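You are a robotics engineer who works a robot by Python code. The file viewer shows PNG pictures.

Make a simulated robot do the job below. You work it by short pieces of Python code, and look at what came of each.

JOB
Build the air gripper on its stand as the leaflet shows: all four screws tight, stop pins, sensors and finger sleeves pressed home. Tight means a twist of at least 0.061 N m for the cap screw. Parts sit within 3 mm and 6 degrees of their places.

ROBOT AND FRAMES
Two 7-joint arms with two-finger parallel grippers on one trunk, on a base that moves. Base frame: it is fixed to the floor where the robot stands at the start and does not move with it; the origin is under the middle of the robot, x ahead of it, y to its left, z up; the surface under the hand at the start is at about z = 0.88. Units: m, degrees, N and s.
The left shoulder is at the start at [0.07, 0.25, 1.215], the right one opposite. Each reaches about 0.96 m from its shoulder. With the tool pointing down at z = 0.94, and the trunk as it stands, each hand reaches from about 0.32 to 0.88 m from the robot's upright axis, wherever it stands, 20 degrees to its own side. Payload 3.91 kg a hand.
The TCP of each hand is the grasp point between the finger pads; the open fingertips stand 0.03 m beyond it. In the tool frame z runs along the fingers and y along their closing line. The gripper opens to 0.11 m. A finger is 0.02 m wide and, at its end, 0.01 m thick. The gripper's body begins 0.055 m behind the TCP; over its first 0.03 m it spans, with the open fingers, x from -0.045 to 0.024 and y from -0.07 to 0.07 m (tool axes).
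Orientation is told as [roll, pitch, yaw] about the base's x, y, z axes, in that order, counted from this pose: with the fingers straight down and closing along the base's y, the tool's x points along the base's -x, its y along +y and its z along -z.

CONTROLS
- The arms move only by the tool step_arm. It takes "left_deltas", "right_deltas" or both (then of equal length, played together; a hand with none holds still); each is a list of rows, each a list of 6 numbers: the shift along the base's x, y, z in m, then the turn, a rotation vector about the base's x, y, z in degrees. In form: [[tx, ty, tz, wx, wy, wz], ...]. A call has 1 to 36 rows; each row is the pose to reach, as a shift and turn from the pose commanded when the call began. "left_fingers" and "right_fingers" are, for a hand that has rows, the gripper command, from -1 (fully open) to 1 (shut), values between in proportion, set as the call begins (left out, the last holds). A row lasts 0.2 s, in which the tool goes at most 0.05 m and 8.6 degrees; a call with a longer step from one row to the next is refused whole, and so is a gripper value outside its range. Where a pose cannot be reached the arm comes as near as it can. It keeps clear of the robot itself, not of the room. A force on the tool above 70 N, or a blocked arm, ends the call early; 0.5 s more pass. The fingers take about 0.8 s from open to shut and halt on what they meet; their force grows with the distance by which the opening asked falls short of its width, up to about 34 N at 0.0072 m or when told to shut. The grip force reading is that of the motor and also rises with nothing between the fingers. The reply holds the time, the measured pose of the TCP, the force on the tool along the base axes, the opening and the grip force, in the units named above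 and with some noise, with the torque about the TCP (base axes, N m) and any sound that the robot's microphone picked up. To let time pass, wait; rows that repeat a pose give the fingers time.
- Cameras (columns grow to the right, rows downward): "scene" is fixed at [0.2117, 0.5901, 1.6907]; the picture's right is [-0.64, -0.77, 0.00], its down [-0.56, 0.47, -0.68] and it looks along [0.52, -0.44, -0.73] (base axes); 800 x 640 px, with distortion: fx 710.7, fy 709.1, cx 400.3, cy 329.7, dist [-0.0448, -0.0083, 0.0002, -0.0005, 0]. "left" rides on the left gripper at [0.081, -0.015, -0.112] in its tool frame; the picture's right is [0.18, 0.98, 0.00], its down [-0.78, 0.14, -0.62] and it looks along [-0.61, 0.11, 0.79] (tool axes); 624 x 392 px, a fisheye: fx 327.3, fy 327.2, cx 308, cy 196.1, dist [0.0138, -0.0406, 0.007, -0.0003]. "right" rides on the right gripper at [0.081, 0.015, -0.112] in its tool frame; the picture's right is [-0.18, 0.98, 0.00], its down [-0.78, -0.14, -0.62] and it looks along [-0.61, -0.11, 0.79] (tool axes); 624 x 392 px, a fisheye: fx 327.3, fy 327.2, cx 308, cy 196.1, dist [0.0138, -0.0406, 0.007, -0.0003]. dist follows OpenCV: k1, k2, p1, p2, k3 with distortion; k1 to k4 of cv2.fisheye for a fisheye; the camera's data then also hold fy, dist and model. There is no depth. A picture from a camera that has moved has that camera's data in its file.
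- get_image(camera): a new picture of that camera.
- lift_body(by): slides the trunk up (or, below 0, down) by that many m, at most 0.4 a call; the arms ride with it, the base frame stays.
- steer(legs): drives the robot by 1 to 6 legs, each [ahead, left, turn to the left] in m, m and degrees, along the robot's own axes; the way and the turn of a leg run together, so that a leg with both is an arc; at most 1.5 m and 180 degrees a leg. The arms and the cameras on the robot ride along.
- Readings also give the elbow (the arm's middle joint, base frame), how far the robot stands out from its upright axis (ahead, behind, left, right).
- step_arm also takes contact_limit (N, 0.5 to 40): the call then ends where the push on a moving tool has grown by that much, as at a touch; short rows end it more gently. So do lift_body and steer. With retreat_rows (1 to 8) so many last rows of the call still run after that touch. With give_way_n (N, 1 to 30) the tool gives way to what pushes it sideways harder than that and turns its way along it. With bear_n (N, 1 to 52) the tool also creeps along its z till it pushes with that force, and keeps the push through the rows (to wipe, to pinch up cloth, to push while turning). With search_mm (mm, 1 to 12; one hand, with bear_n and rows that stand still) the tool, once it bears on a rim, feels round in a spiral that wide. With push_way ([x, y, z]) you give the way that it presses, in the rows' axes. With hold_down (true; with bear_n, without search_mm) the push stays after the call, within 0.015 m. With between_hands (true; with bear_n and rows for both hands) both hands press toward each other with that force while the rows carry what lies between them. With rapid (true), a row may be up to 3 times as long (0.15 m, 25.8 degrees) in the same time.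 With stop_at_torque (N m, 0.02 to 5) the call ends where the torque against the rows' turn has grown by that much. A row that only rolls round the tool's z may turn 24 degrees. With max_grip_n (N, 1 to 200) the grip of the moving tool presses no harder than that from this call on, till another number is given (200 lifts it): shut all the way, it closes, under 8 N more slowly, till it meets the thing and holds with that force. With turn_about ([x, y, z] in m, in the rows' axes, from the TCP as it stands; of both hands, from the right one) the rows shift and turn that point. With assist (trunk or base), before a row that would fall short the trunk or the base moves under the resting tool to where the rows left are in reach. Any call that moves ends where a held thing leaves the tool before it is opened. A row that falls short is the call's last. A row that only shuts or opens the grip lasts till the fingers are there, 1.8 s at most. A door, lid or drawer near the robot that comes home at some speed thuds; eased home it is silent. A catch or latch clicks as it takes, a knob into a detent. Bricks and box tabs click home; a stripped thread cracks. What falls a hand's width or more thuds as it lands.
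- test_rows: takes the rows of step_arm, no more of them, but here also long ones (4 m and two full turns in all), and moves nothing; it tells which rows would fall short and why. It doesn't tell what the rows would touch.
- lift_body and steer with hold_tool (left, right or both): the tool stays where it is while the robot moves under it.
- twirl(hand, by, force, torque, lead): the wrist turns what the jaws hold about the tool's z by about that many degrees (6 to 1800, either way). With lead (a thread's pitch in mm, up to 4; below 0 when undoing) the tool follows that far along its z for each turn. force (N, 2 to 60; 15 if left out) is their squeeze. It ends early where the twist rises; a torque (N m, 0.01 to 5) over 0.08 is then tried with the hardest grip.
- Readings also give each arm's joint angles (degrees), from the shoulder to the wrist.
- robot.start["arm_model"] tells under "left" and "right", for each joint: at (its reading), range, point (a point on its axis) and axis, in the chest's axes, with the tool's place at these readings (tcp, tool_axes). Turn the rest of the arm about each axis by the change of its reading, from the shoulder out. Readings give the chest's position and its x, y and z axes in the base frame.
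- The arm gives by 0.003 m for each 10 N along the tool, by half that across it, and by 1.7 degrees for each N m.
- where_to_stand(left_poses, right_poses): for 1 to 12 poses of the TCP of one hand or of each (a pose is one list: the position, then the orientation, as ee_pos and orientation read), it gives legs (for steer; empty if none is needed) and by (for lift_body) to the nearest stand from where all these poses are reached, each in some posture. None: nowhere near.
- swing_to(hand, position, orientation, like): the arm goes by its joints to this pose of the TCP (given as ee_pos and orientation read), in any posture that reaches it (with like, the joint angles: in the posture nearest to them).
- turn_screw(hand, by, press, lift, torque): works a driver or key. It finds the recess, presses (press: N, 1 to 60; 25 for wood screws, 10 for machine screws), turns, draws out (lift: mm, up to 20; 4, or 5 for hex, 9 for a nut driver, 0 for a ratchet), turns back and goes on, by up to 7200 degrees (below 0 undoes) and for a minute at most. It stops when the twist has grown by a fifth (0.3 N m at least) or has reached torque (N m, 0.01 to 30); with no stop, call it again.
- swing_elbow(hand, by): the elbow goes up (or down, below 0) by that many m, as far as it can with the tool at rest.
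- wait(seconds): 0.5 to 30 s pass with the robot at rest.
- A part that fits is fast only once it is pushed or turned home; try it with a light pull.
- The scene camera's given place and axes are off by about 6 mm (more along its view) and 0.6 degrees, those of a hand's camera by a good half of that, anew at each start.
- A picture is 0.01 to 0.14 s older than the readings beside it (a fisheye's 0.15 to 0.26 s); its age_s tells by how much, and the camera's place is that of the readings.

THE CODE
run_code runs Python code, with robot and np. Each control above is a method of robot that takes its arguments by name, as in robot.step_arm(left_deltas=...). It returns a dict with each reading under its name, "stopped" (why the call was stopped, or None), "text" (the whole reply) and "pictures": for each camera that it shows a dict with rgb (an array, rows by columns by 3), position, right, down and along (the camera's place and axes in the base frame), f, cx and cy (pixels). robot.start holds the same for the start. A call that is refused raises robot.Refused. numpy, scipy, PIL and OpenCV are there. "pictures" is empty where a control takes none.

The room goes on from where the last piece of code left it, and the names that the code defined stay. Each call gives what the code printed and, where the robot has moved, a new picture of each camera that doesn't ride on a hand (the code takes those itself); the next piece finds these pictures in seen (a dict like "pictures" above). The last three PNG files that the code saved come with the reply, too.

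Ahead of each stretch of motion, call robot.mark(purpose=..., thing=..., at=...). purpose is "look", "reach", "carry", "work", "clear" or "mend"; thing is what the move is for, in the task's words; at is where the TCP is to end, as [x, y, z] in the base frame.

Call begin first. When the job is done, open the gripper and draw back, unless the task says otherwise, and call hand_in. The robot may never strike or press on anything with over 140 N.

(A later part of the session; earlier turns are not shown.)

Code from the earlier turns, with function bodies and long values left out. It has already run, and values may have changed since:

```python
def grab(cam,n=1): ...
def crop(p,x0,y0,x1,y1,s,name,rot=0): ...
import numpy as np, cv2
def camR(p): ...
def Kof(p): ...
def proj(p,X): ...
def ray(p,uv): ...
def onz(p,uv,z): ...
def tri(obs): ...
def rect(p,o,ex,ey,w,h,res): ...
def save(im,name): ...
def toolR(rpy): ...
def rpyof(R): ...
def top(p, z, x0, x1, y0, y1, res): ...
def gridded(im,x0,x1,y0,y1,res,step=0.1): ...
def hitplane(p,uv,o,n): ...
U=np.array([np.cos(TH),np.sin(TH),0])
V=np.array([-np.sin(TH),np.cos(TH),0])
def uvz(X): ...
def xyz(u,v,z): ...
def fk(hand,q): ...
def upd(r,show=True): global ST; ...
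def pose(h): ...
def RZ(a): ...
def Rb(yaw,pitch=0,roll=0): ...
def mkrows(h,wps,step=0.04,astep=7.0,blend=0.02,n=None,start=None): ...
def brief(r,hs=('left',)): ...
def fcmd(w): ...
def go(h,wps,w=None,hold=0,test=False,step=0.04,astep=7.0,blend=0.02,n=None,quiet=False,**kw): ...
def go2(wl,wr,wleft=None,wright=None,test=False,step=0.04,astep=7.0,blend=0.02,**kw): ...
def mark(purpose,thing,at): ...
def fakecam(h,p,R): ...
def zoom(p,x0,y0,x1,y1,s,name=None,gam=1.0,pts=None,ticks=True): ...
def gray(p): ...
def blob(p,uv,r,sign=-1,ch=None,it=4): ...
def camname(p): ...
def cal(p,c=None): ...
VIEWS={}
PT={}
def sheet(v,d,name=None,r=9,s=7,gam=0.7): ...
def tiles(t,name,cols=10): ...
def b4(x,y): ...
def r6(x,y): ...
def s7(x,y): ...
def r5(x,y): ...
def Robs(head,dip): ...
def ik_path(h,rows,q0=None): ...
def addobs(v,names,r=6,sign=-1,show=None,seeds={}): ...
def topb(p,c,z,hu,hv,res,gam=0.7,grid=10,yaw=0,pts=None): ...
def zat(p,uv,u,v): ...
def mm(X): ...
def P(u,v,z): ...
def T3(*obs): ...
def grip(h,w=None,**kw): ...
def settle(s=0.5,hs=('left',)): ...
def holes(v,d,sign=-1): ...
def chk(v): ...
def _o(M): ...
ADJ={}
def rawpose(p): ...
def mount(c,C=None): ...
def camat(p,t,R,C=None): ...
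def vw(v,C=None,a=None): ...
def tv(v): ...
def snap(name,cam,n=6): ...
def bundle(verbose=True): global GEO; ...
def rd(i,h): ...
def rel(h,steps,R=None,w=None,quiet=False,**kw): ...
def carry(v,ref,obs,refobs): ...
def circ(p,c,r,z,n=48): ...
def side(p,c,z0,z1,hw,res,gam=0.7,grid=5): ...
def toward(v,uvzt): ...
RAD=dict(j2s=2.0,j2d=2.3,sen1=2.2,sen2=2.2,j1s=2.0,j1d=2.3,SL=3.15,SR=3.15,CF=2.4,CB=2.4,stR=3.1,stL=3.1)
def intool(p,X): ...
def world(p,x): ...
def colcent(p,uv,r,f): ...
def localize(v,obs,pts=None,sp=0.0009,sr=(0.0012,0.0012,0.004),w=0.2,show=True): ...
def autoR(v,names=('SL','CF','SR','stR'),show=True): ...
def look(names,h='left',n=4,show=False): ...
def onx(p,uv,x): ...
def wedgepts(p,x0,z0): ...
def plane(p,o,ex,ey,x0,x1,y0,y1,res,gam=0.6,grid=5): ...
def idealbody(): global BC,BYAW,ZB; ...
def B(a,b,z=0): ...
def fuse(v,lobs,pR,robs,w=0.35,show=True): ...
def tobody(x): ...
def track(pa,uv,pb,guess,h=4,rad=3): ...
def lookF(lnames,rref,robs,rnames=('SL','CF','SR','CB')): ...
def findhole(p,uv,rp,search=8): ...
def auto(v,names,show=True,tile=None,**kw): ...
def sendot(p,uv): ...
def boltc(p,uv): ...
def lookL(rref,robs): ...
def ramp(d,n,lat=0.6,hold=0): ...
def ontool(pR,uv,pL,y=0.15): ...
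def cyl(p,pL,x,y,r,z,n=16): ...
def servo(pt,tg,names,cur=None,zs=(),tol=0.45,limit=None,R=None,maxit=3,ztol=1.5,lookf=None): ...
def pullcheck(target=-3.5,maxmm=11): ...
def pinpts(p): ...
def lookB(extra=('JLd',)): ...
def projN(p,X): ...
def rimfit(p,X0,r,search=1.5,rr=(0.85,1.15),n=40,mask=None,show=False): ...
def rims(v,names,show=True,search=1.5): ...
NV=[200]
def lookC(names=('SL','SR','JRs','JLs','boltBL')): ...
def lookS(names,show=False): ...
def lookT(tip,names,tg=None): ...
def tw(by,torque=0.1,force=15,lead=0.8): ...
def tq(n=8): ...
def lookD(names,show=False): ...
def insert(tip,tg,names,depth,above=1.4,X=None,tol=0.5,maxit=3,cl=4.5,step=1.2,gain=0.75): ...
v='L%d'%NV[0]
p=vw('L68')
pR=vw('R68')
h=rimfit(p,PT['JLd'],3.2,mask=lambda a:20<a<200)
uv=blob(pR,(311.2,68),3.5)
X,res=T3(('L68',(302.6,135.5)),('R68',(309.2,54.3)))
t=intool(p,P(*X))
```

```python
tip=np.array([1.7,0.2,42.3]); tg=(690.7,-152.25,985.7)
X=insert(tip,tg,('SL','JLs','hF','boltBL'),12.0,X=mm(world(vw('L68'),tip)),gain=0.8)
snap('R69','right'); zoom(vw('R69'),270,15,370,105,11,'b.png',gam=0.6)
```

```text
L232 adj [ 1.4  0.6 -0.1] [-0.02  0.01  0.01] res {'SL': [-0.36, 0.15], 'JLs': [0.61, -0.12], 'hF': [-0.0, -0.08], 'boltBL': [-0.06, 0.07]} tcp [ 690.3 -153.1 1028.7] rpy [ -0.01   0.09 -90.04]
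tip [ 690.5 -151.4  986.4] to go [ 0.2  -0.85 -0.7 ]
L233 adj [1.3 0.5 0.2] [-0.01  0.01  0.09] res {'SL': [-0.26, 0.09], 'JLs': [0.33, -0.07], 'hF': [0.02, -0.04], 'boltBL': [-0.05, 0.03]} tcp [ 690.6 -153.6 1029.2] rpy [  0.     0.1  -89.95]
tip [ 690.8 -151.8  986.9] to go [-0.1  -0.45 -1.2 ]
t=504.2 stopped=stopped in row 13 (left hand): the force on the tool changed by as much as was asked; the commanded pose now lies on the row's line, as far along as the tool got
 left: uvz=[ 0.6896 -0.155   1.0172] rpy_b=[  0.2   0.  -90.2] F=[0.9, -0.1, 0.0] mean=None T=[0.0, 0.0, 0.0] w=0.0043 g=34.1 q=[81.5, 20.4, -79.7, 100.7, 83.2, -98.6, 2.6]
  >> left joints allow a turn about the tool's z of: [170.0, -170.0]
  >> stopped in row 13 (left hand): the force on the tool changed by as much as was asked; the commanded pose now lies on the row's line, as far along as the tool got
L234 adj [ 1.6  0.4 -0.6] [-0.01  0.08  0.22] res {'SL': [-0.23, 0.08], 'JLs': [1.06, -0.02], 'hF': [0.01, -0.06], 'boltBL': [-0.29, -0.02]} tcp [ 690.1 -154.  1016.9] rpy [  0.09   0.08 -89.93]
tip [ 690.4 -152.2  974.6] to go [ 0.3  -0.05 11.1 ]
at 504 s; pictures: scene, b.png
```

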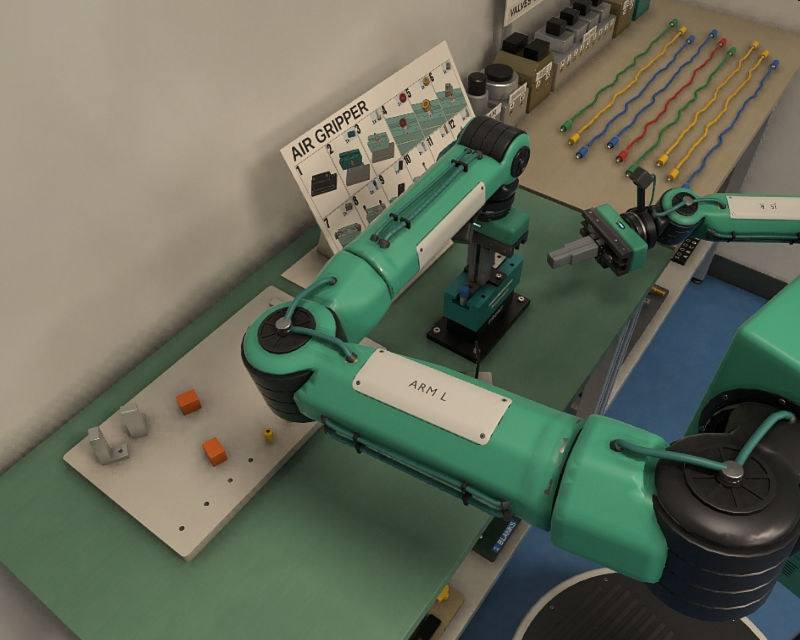

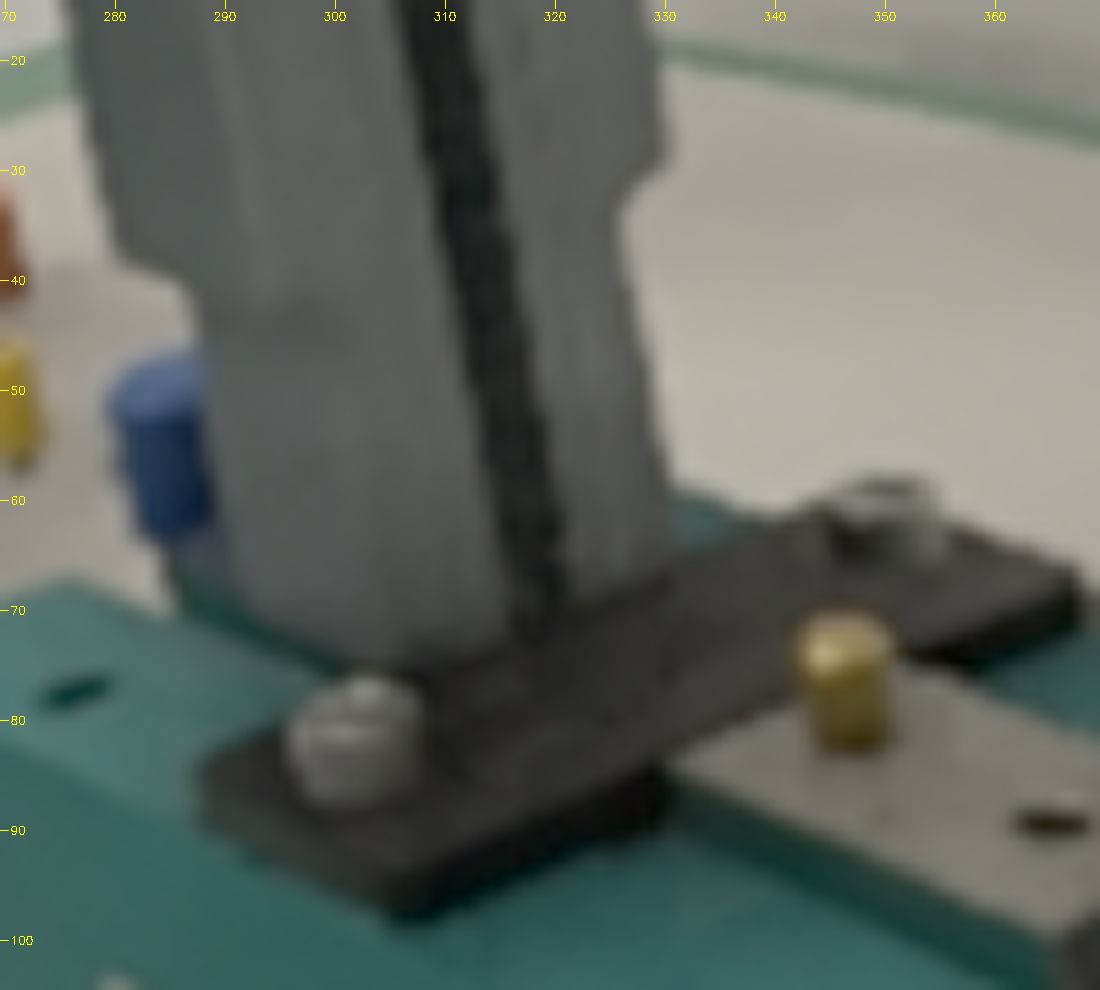

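```python
cand=[]
for n in VIEWS:
    if not n.startswith('L'): continue
    p=vw(n); X=P(952,308,915); uv=proj(p,X); d=np.linalg.norm(X-p['position'])
    if (X-p['position'])@p['along']>0 and 0<uv[0]<624 and 0<uv[1]<260 and d<0.36: print(n,np.round(mm(p['position'])),np.round(uv),round(d*1e3))
t=[]
for n in('L33','L25','L20','L231','L2','L4'):
    t.append(topb(vw(n),(955,310),903,70,75,0.33,gam=0.7))
tiles(t,'a.png',cols=3)
```

```text
L15 [ 798.  264. 1058.] [330. 251.] 215
L20 [ 802.  330. 1062.] [233. 228.] 211
L21 [ 804.  329. 1037.] [226. 257.] 193
L25 [ 843.  391. 1076.] [497. 126.] 211
L26 [ 844.  388. 1042.] [532. 150.] 185
Lg [ 781.  393. 1056.] [534. 199.] 237
L36 [ 783.  393. 1081.] [520. 177.] 252
Lh [ 781.  392. 1083.] [517. 174.] 254
L42 [ 784.  434. 1079.] [493. 221.] 266
L44 [ 845.  294. 1058.] [529.  35.] 179
L45 [ 844.  294. 1038.] [552.  51.] 165
L46 [ 844.  296. 1035.] [555.  52.] 162
L64 [ 782.  313. 1065.] [582.  88.] 227
L224 [ 783.  309. 1039.] [609. 104.] 210
L225 [ 782.  310. 1040.] [607. 104.] 211
L230 [ 782.  352. 1055.] [565. 151.] 225
L231 [ 782.  349. 1040.] [580. 160.] 215
at 504 s; pictures: a.png
```

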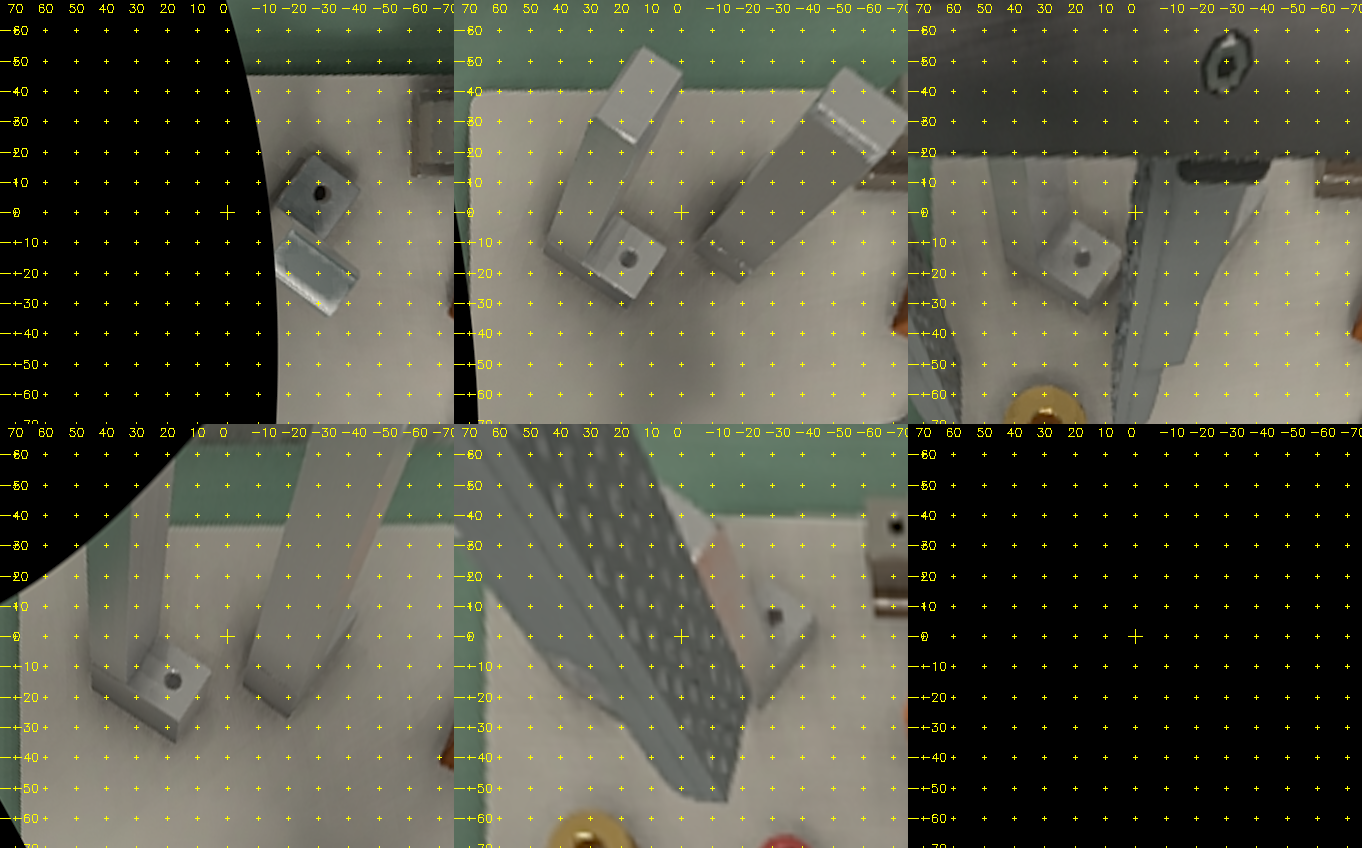

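```python
zoom(vw('L25'),450,90,590,220,9,'a.png',gam=0.8)
p=vw('L33'); print(proj(p,P(955,283,915)))
x,y=proj(p,P(950,283,920)).round().astype(int)
zoom(p,x-60,max(0,y-50),x+60,max(0,y-50)+100,9,'b.png',gam=0.8)
zoom(vw('L44'),480,0,624,130,9,'c.png',gam=0.8)
```

```text
[265.4586  27.044 ]
at 504 s; pictures: a.png, b.png, c.png
```

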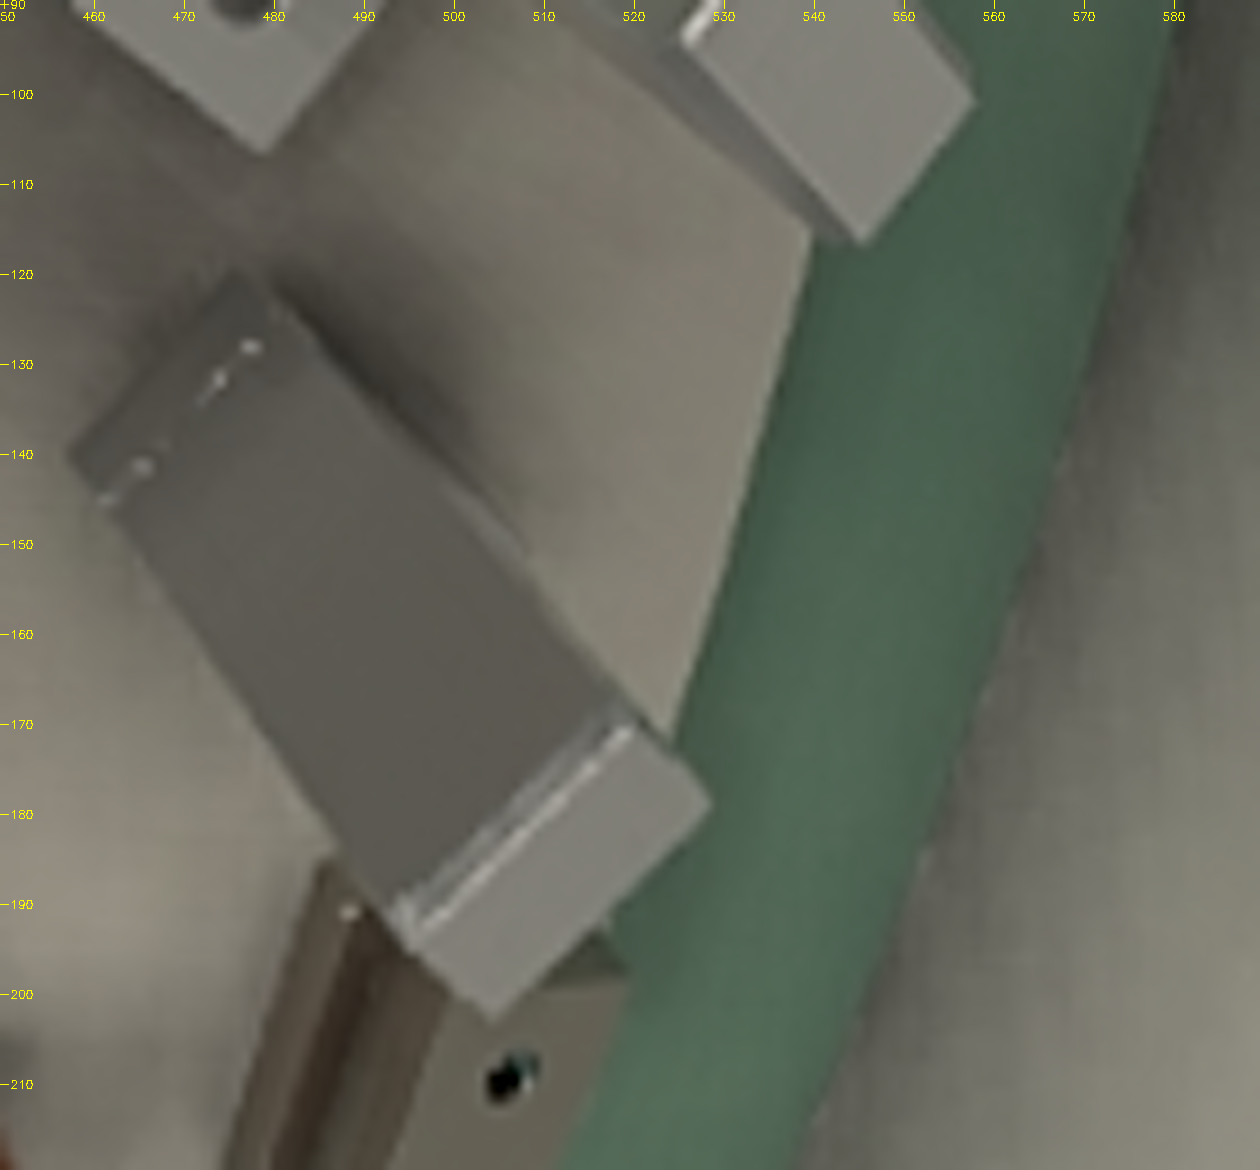

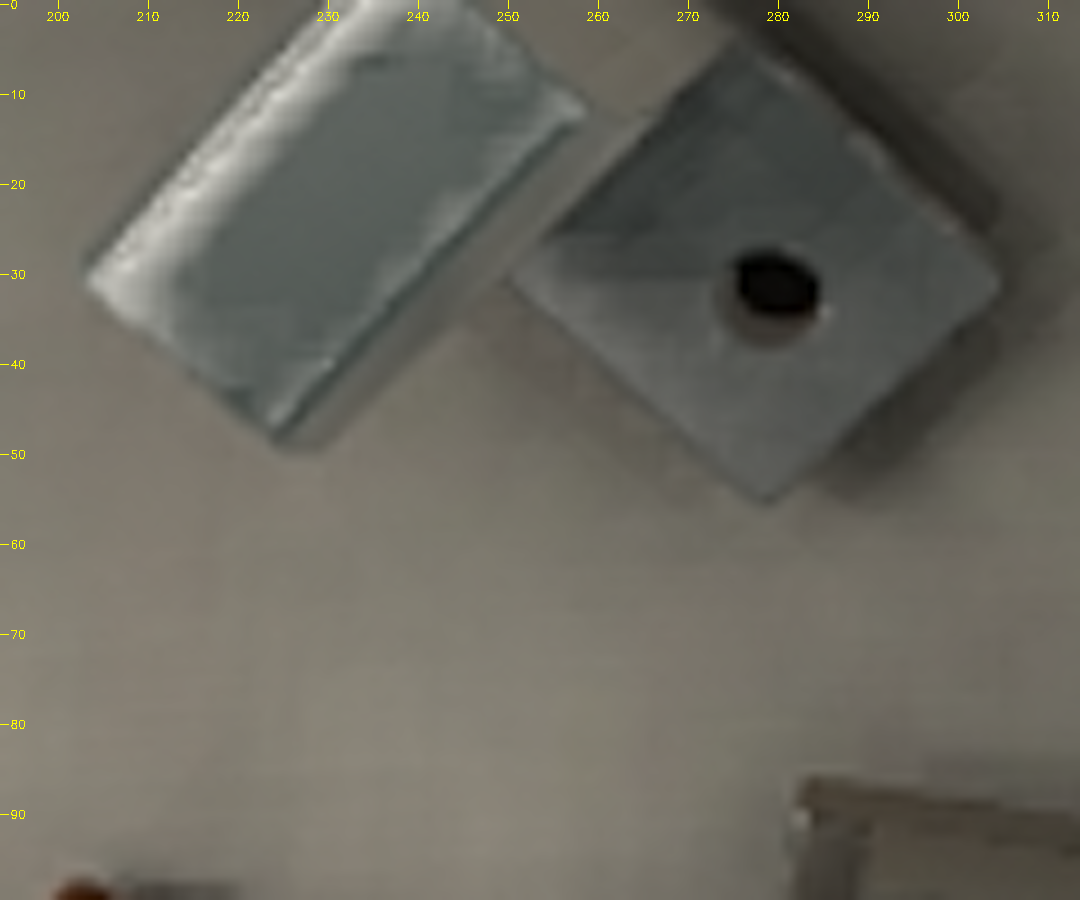

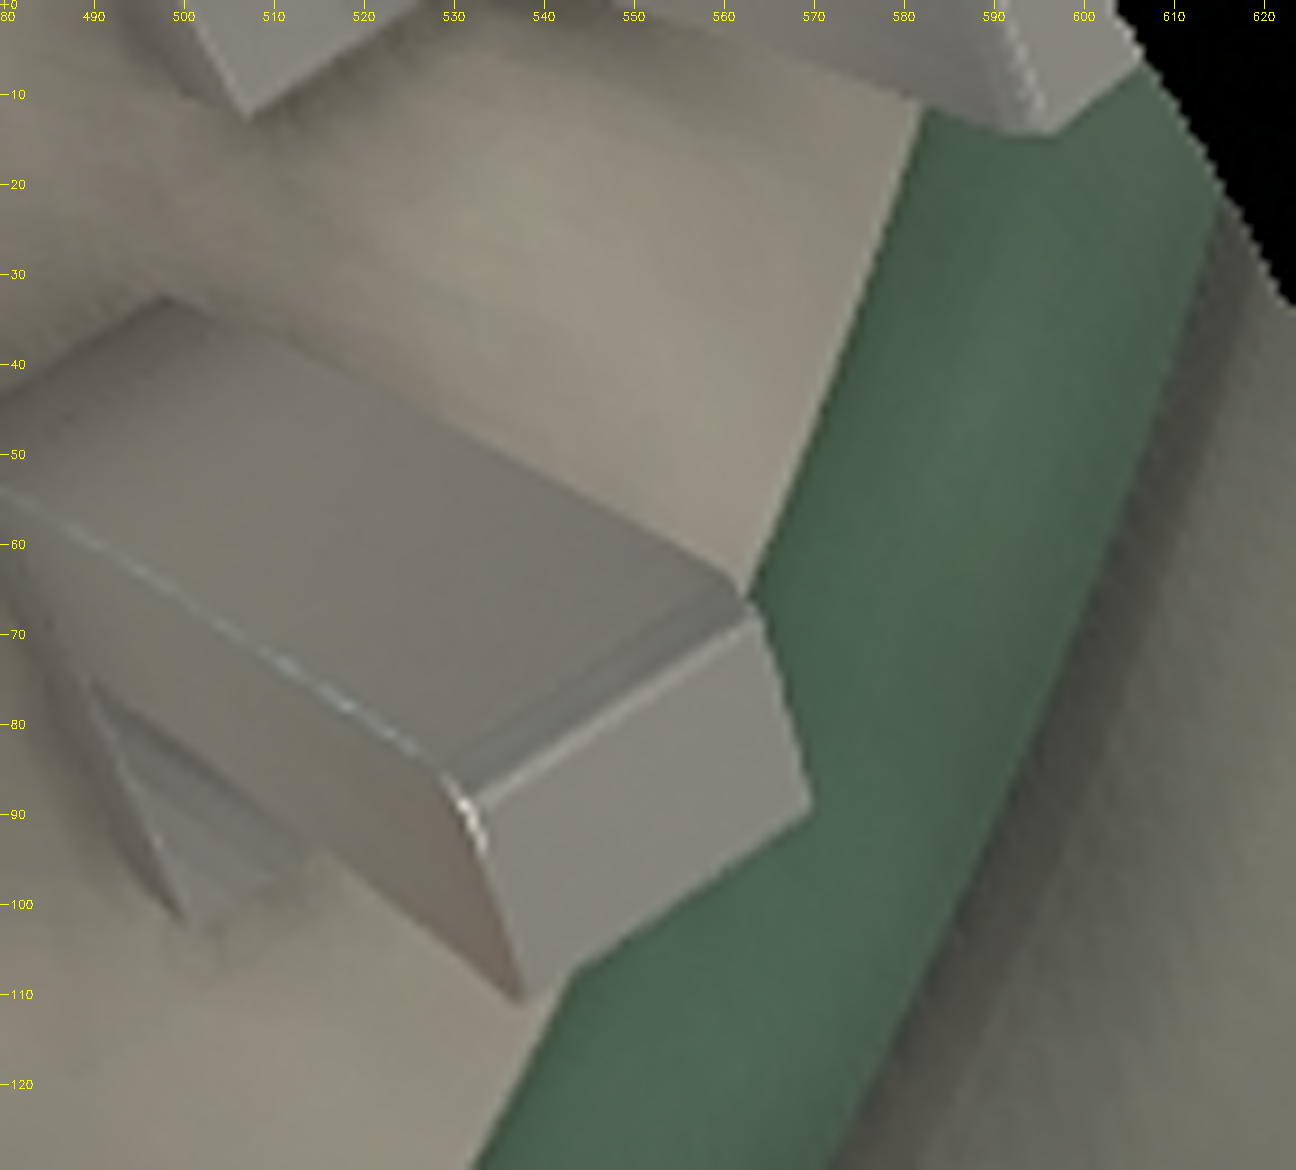

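```python
print('K1',T3(('L25',(528.5,179.0)),('L44',(569.7,89.0)),('L33',(258.8,12.0))))
print('K2',T3(('L25',(504.3,203.0)),('L44',(537.7,111.2)),('L33',(223.8,48.3))))
print('back foot',mm(onz(vw('L25'),(476,119.2),0.8948)),mm(onz(vw('L25'),(457,140.3),0.8948)),mm(onz(vw('L44'),(498.3,32.3),0.8948)))
print('outer',T3(('L33',(278.5,55.6)),('L44',(500.5,103))))
print('junction',T3(('L33',(250.3,30)),('L44',(489.5,75.3))))
for z in(900,901,902,903):
    print(z,[mm(onz(vw('L33'),q,z/1e3)) for q in((305,31),(278.5,55.6),(278.7,32.6),(250.3,30),(275,4))])
zoom(vw('L25'),440,30,570,130,9,'a.png',gam=0.8)
zoom(vw('L36'),470,80,600,190,9,'b.png',gam=0.8)
zoom(vw('L20'),225,190,335,270,10,'c.png',gam=0.8)
```

```text
K1 (array([956.1, 294.9, 952.9]), [[-1.0, 0.5], [0.8, -0.3], [0.9, -0.2]])
K2 (array([944.3, 279.1, 952.9]), [[-1.1, 0.2], [1.3, -1.0], [0.6, 1.2]])
back foot [947.4 302.2 894.8] [935.7 286.3 894.8] [946.7 301.8 894.8]
outer (array([962.4, 265.7, 902. ]), [[-0.0, 0.7], [0.1, -0.6]])
junction (array([946.3, 278.1, 903.8]), [[-0.0, 1.1], [0.3, -1.1]])
900 [array([974.1, 281.1, 900. ]), array([962.3, 265.5, 900. ]), array([960.7, 278.3, 900. ]), array([945.7, 278. , 900. ]), array([956.8, 293.6, 900. ])]
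901 [array([974.1, 281.3, 901. ]), array([962.3, 265.8, 901. ]), array([960.8, 278.5, 901. ]), array([945.8, 278.2, 901. ]), array([956.8, 293.7, 901. ])]
902 [array([974.1, 281.4, 902. ]), array([962.4, 266.1, 902. ]), array([960.8, 278.7, 902. ]), array([946. , 278.4, 902. ]), array([956.9, 293.7, 902. ])]
903 [array([974.1, 281.6, 903. ]), array([962.4, 266.3, 903. ]), array([960.9, 278.8, 903. ]), array([946.1, 278.6, 903. ]), array([957. , 293.8, 903. ])]
at 504 s; pictures: a.png, b.png, c.png
```

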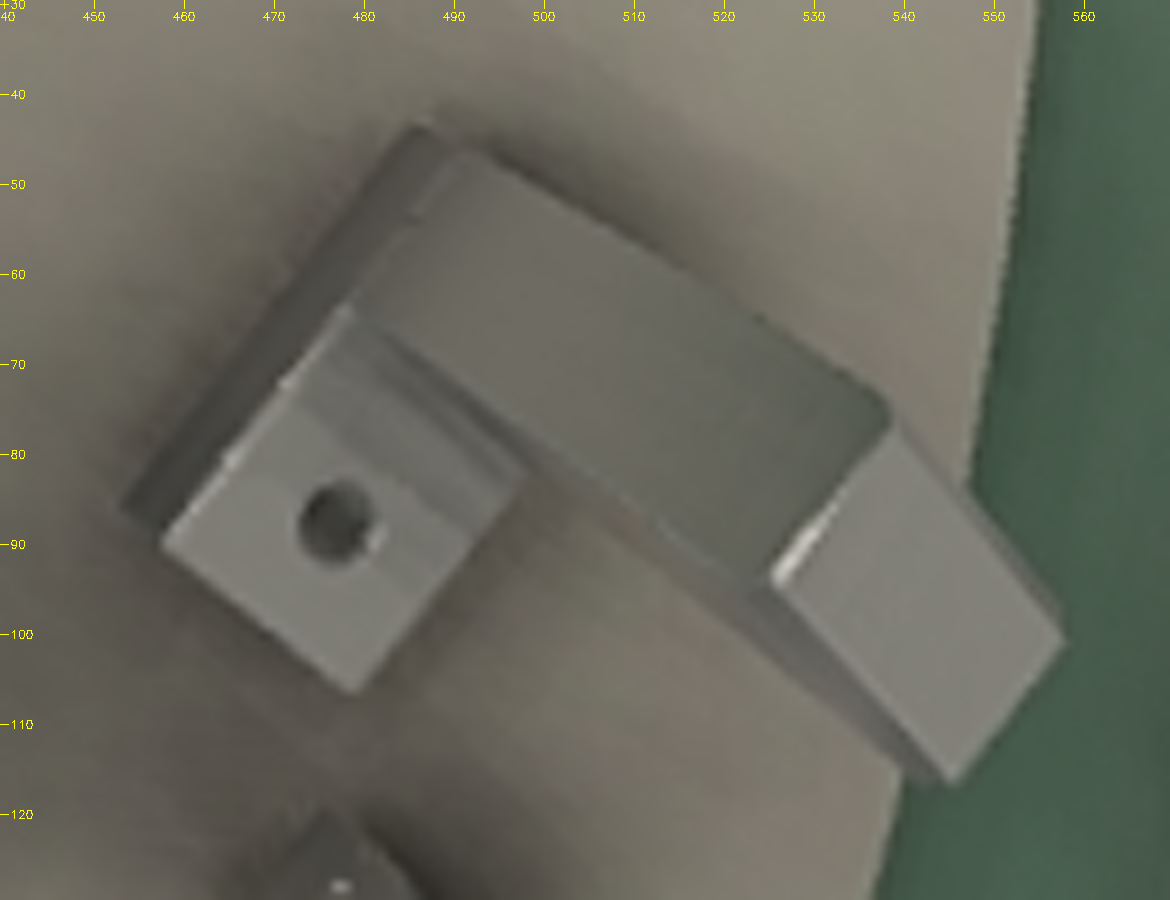

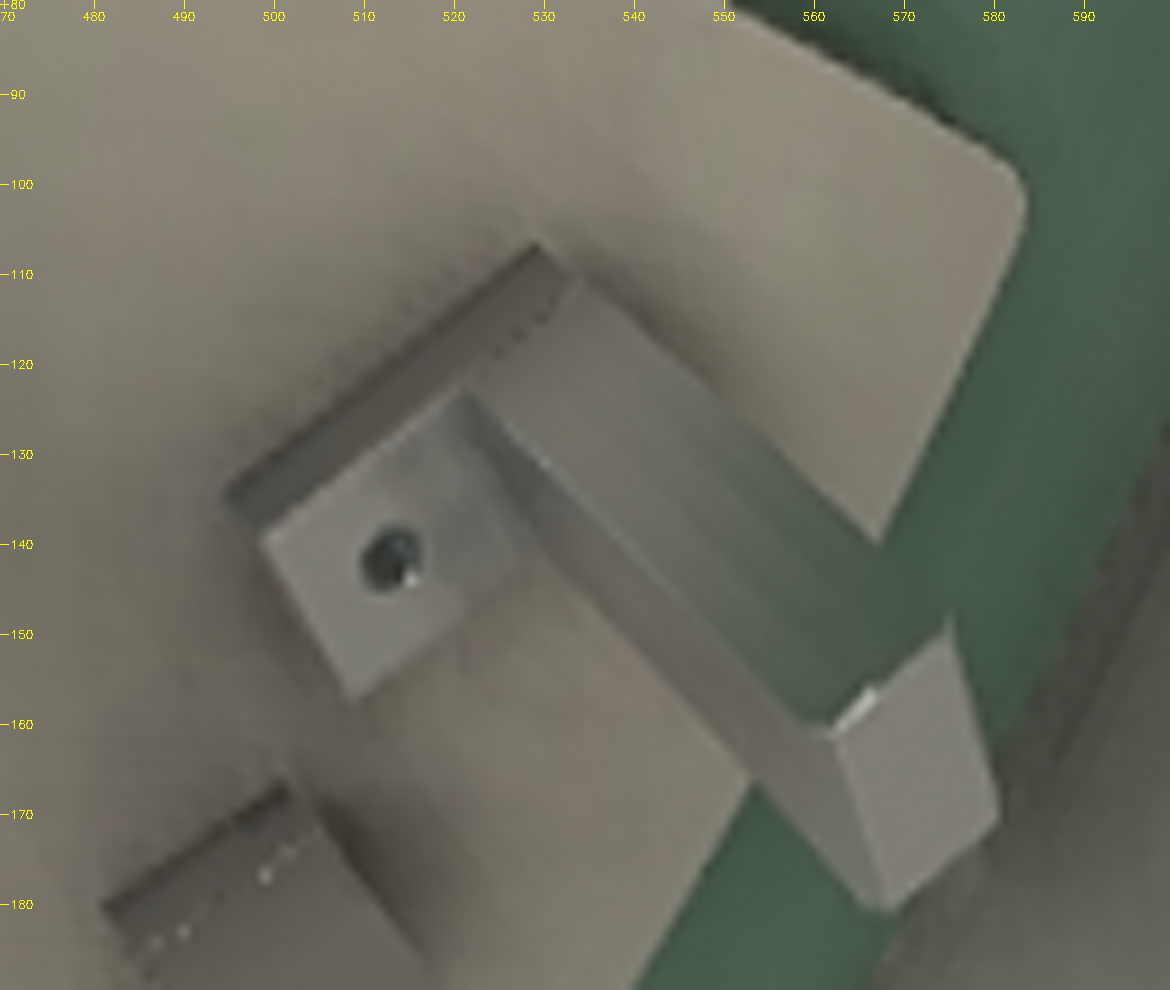

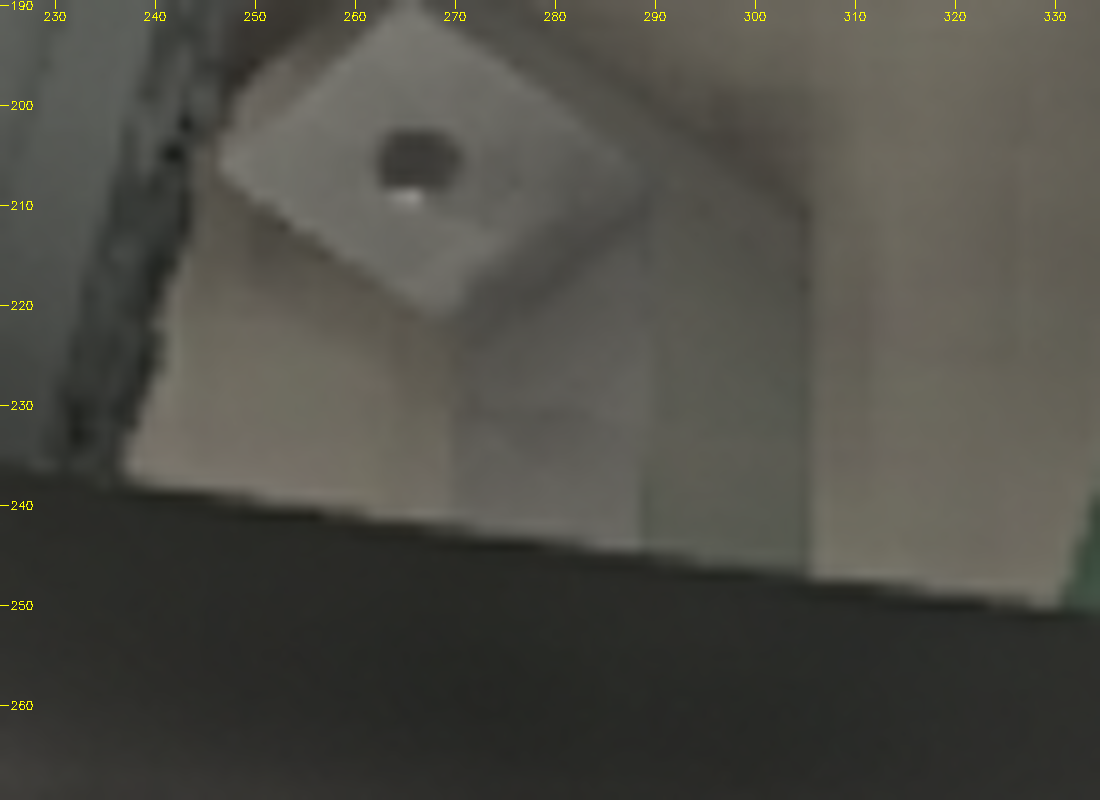

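```python
print('A hole',T3(('L25',(476.8,87.5)),('L36',(513,141.7)),('L20',(266.5,205.7))))
print('A c1',T3(('L25',(457.3,89.7)),('L36',(498.5,139.7))))
print('A c2',T3(('L25',(478.8,106.8)),('L36',(509,157.7)),('L20',(246,206)),('L44',(507.3,12.8))))
print('A bottom',mm(onz(vw('L25'),(486,43),0.8948)),mm(onz(vw('L25'),(452.5,86),0.8948)),mm(onz(vw('L36'),(529.3,106.3),0.8948)),mm(onz(vw('L36'),(494,134.3),0.8948)))
for q in((525.5,93.8),(545.5,116.8),(558,101),(539,77)): print(mm(onz(vw('L25'),q,0.9529)))
FL,FW,FT,FH,FU,FHOLE=33.9,19.5,8.0,58.0,13.0,24.9
def fmodel():
    w=FW/2; E=[]
    prof=[(0,0),(FL,0),(FL,FT),(FU,FT),(FU,FH-1.5),(FU-1.5,FH),(1.5,FH),(0,FH-1.5)]
    for s in(-w,w):
        for i in range(8): E.append(((prof[i][0],s,prof[i][1]),(prof[(i+1)%8][0],s,prof[(i+1)%8][1])))
    for a in prof: E.append(((a[0],-w,a[1]),(a[0],w,a[1])))
    pts=[np.array(a)+(np.array(b)-np.array(a))*t for a,b in E for t in np.linspace(0,1,max(2,int(np.linalg.norm(np.array(a)-b)/2.5)))]
    pts+=[np.array([FHOLE+2.8*np.cos(t),2.8*np.sin(t),FT]) for t in np.linspace(0,6.28,12)]
    return np.array(pts)
def fworld(o,hd,x):
    c,s=np.cos(np.radians(hd)),np.sin(np.radians(hd)); return P(o[0]+c*x[0]-s*x[1],o[1]+s*x[0]+c*x[1],o[2]+x[2])
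oB,hB_=(941.2,294.0,894.8),-37.0
zoom(vw('L44'),470,10,600,125,9,'a.png',gam=0.8,pts=[proj(vw('L44'),fworld(oB,hB_,x)) for x in fmodel()])
c=mm(pose('left')[0])
x=go('left',[(P(c[0],c[1],1048),None),(P(800,80,1060),Rb(-70)),(P(946.4,290.1,1030),Rb(-37)),(P(946.4,290.1,962),Rb(-37))],test=True)
```

```text
A hole (array([939.8, 327.8, 902.8]), [[0.2, -0.3], [-0.3, 0.3], [0.1, 0.1]])
A c1 (array([925.9, 326.4, 904. ]), [[-0.0, -0.4], [-0.1, 0.3]])
A c2 (array([944.2, 314.3, 901.2]), [[0.0, -0.3], [-0.9, 0.0], [-0.1, 0.3], [0.9, 0.1]])
A bottom [946.9 354.3 894.8] [926.7 325.1 894.8] [946.8 355.2 894.8] [927.2 326.2 894.8]
[939.  344.4 952.9]
[955.5 333.2 952.9]
[961.7 342.3 952.9]
[945.4 353.4 952.9]
17 rows; every row is in reach
at 504 s; pictures: scene, a.png
```

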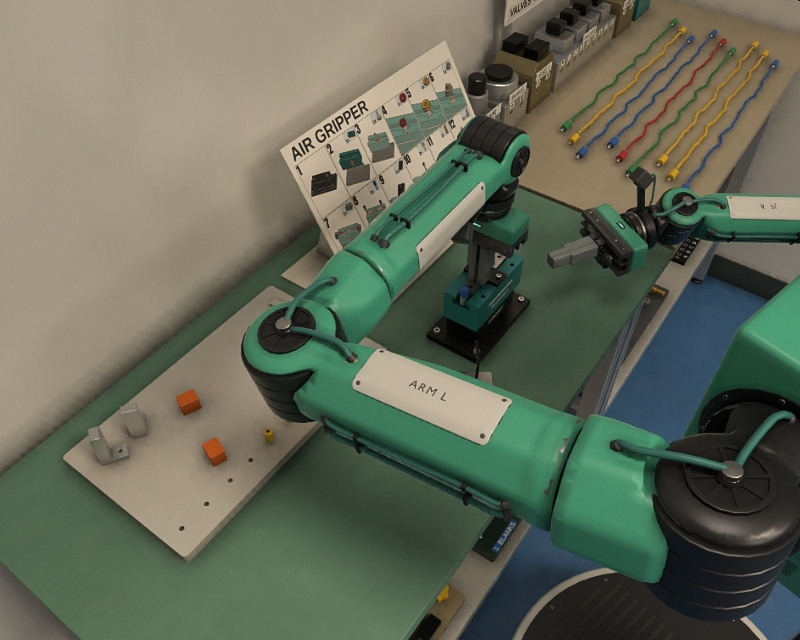

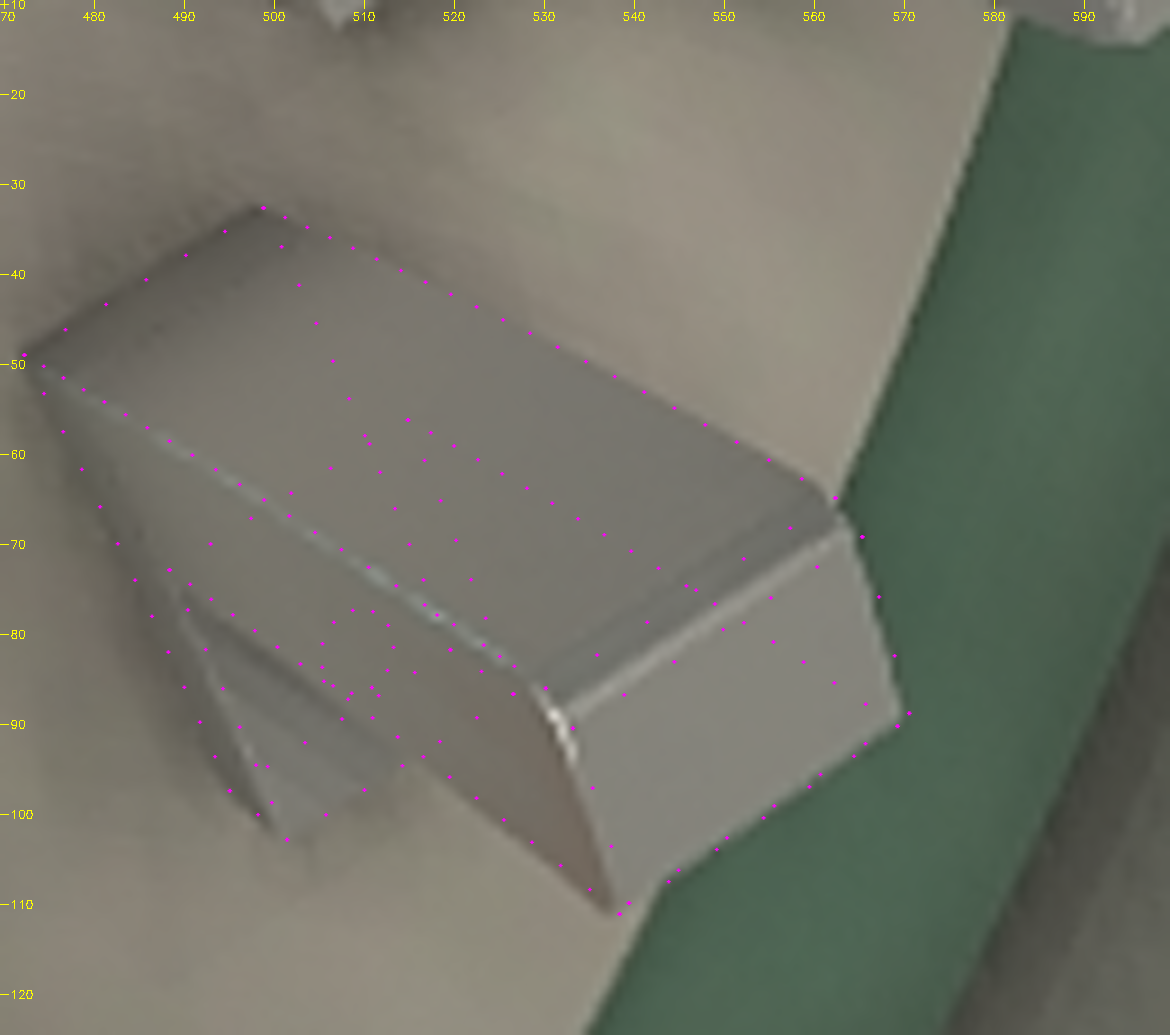

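```python
mark('clear','dowel',P(690.5,-154,1045))
r=rel('left',[(0,0,0.7),(0,0,1.2),(0,0,4),(0,0,20)],w=0.016,quiet=True)
mark('reach','finger',P(946.2,290.2,962))
r=go('left',[(P(693,-146,1048),None),(P(800,80,1055),Rb(-68)),(P(946.2,290.2,1025),Rb(-37)),(P(946.2,290.2,994),Rb(-37))],w=0.033,hold=3)
snap('L70','left'); snap('R70','right')
p=vw('L70')
zoom(p,220,40,400,220,6,'a.png',gam=0.8,pts=[proj(p,fworld(oB,hB_,x)) for x in fmodel()])
zoom(vw('R70'),270,35,390,115,10,'b.png',gam=0.6)
```

```text
t=509.9 stopped=None
 left: uvz=[0.9449 0.289  0.9945] rpy_b=[  0.1  -0.1 -37.2] F=[0.2, -0.4, -0.3] mean=[0.17, -0.09, -0.12] T=[-0.01, 0.01, 0.0] w=0.0334 g=0.0 q=[79.7, 54.5, -75.5, 67.8, 82.2, -93.2, -11.1]
  >> left joints allow a turn about the tool's z of: [160.0, -180.0]
at 510 s; pictures: scene, a.png, b.png
```

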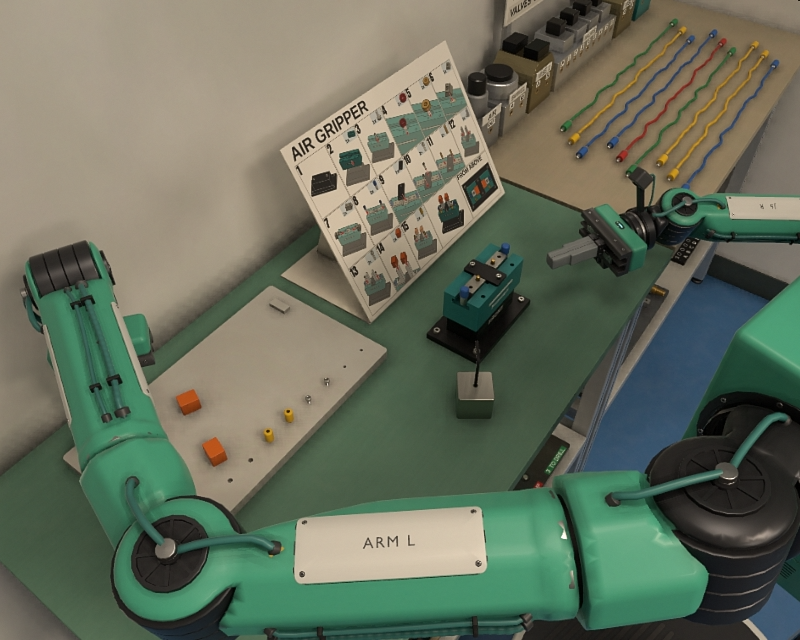

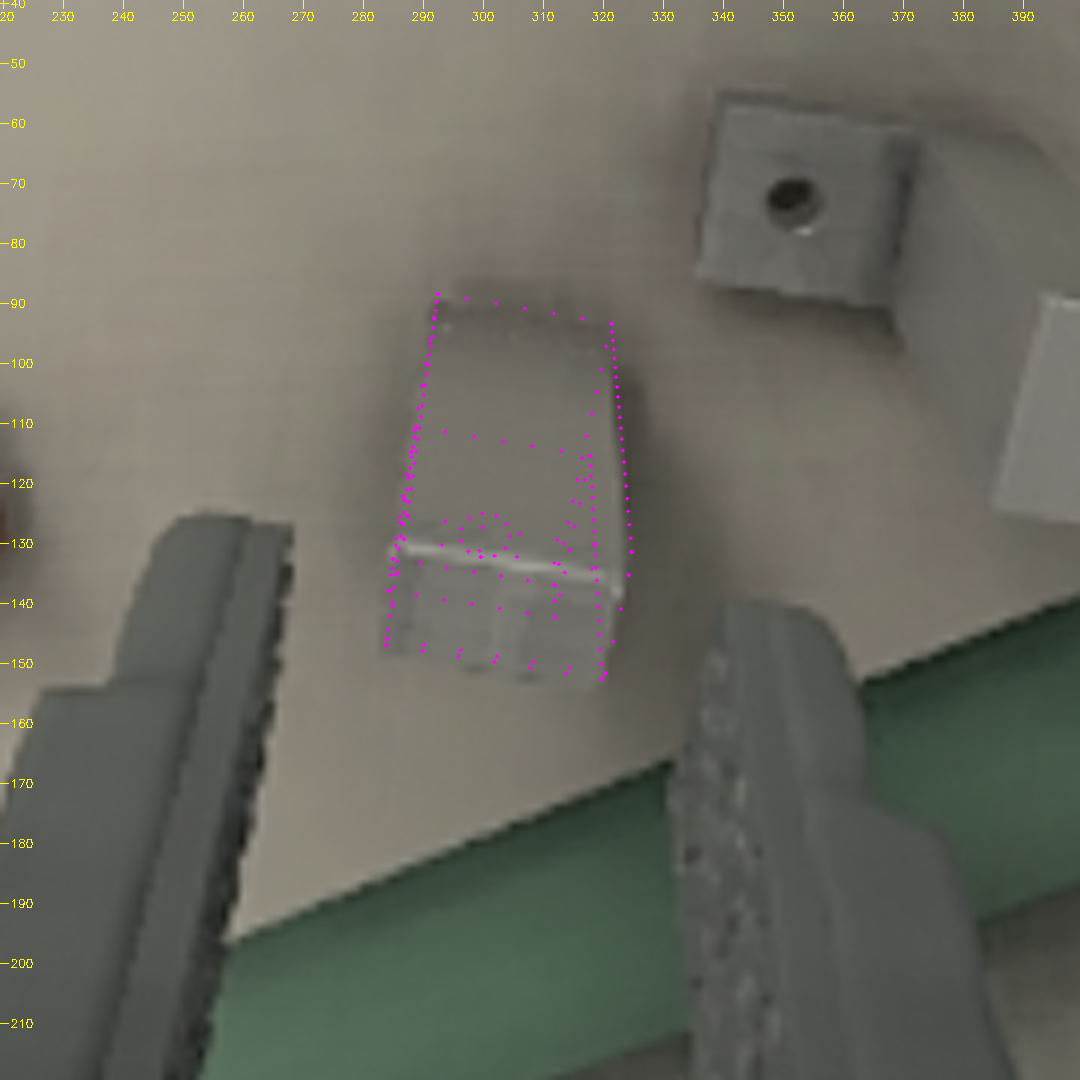

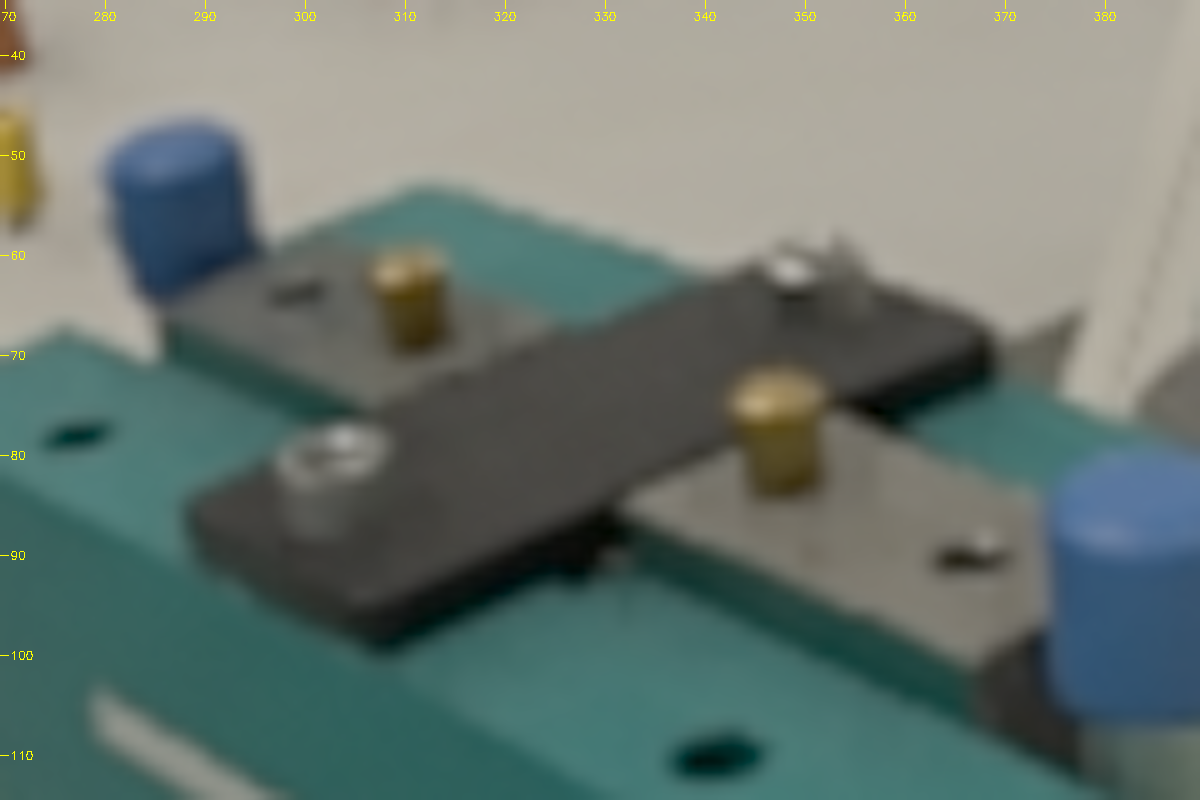

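```python
p=vw('L70')
t=intool(p,fworld(oB,hB_,(6.3,0,58)))+np.array([-0.55,-0.5,0]); print(t)
Rt=pose('left')[1]; d=Rt@np.array([t[0],t[1]-0.15,0])*1e-3; d=np.array([d@U,d@V])*1e3; print(d)
r=rel('left',ramp((d[0]*0.8,d[1]*0.8,-(t[2]-9.3)),4,hold=3),R=Rb(-37))
snap('L71','left'); p=vw('L71')
zoom(p,220,60,400,240,6,'a.png',gam=0.8,pts=[proj(p,fworld(oB,hB_,x)) for x in fmodel()])
```

```text
[-0.84  1.04 40.77]
[1.2072 0.201 ]
t=511.4 stopped=None
 left: uvz=[0.9464 0.2896 0.9623] rpy_b=[  0.   -0.1 -37.2] F=[0.1, -0.5, -0.4] mean=[0.35, -0.13, 0.18] T=[0.02, 0.01, -0.03] w=0.0334 g=0.0 q=[76.9, 54.2, -75.5, 66.9, 81.5, -90.3, -11.5]
  >> left joints allow a turn about the tool's z of: [160.0, -180.0]
at 511 s; pictures: scene, a.png
```

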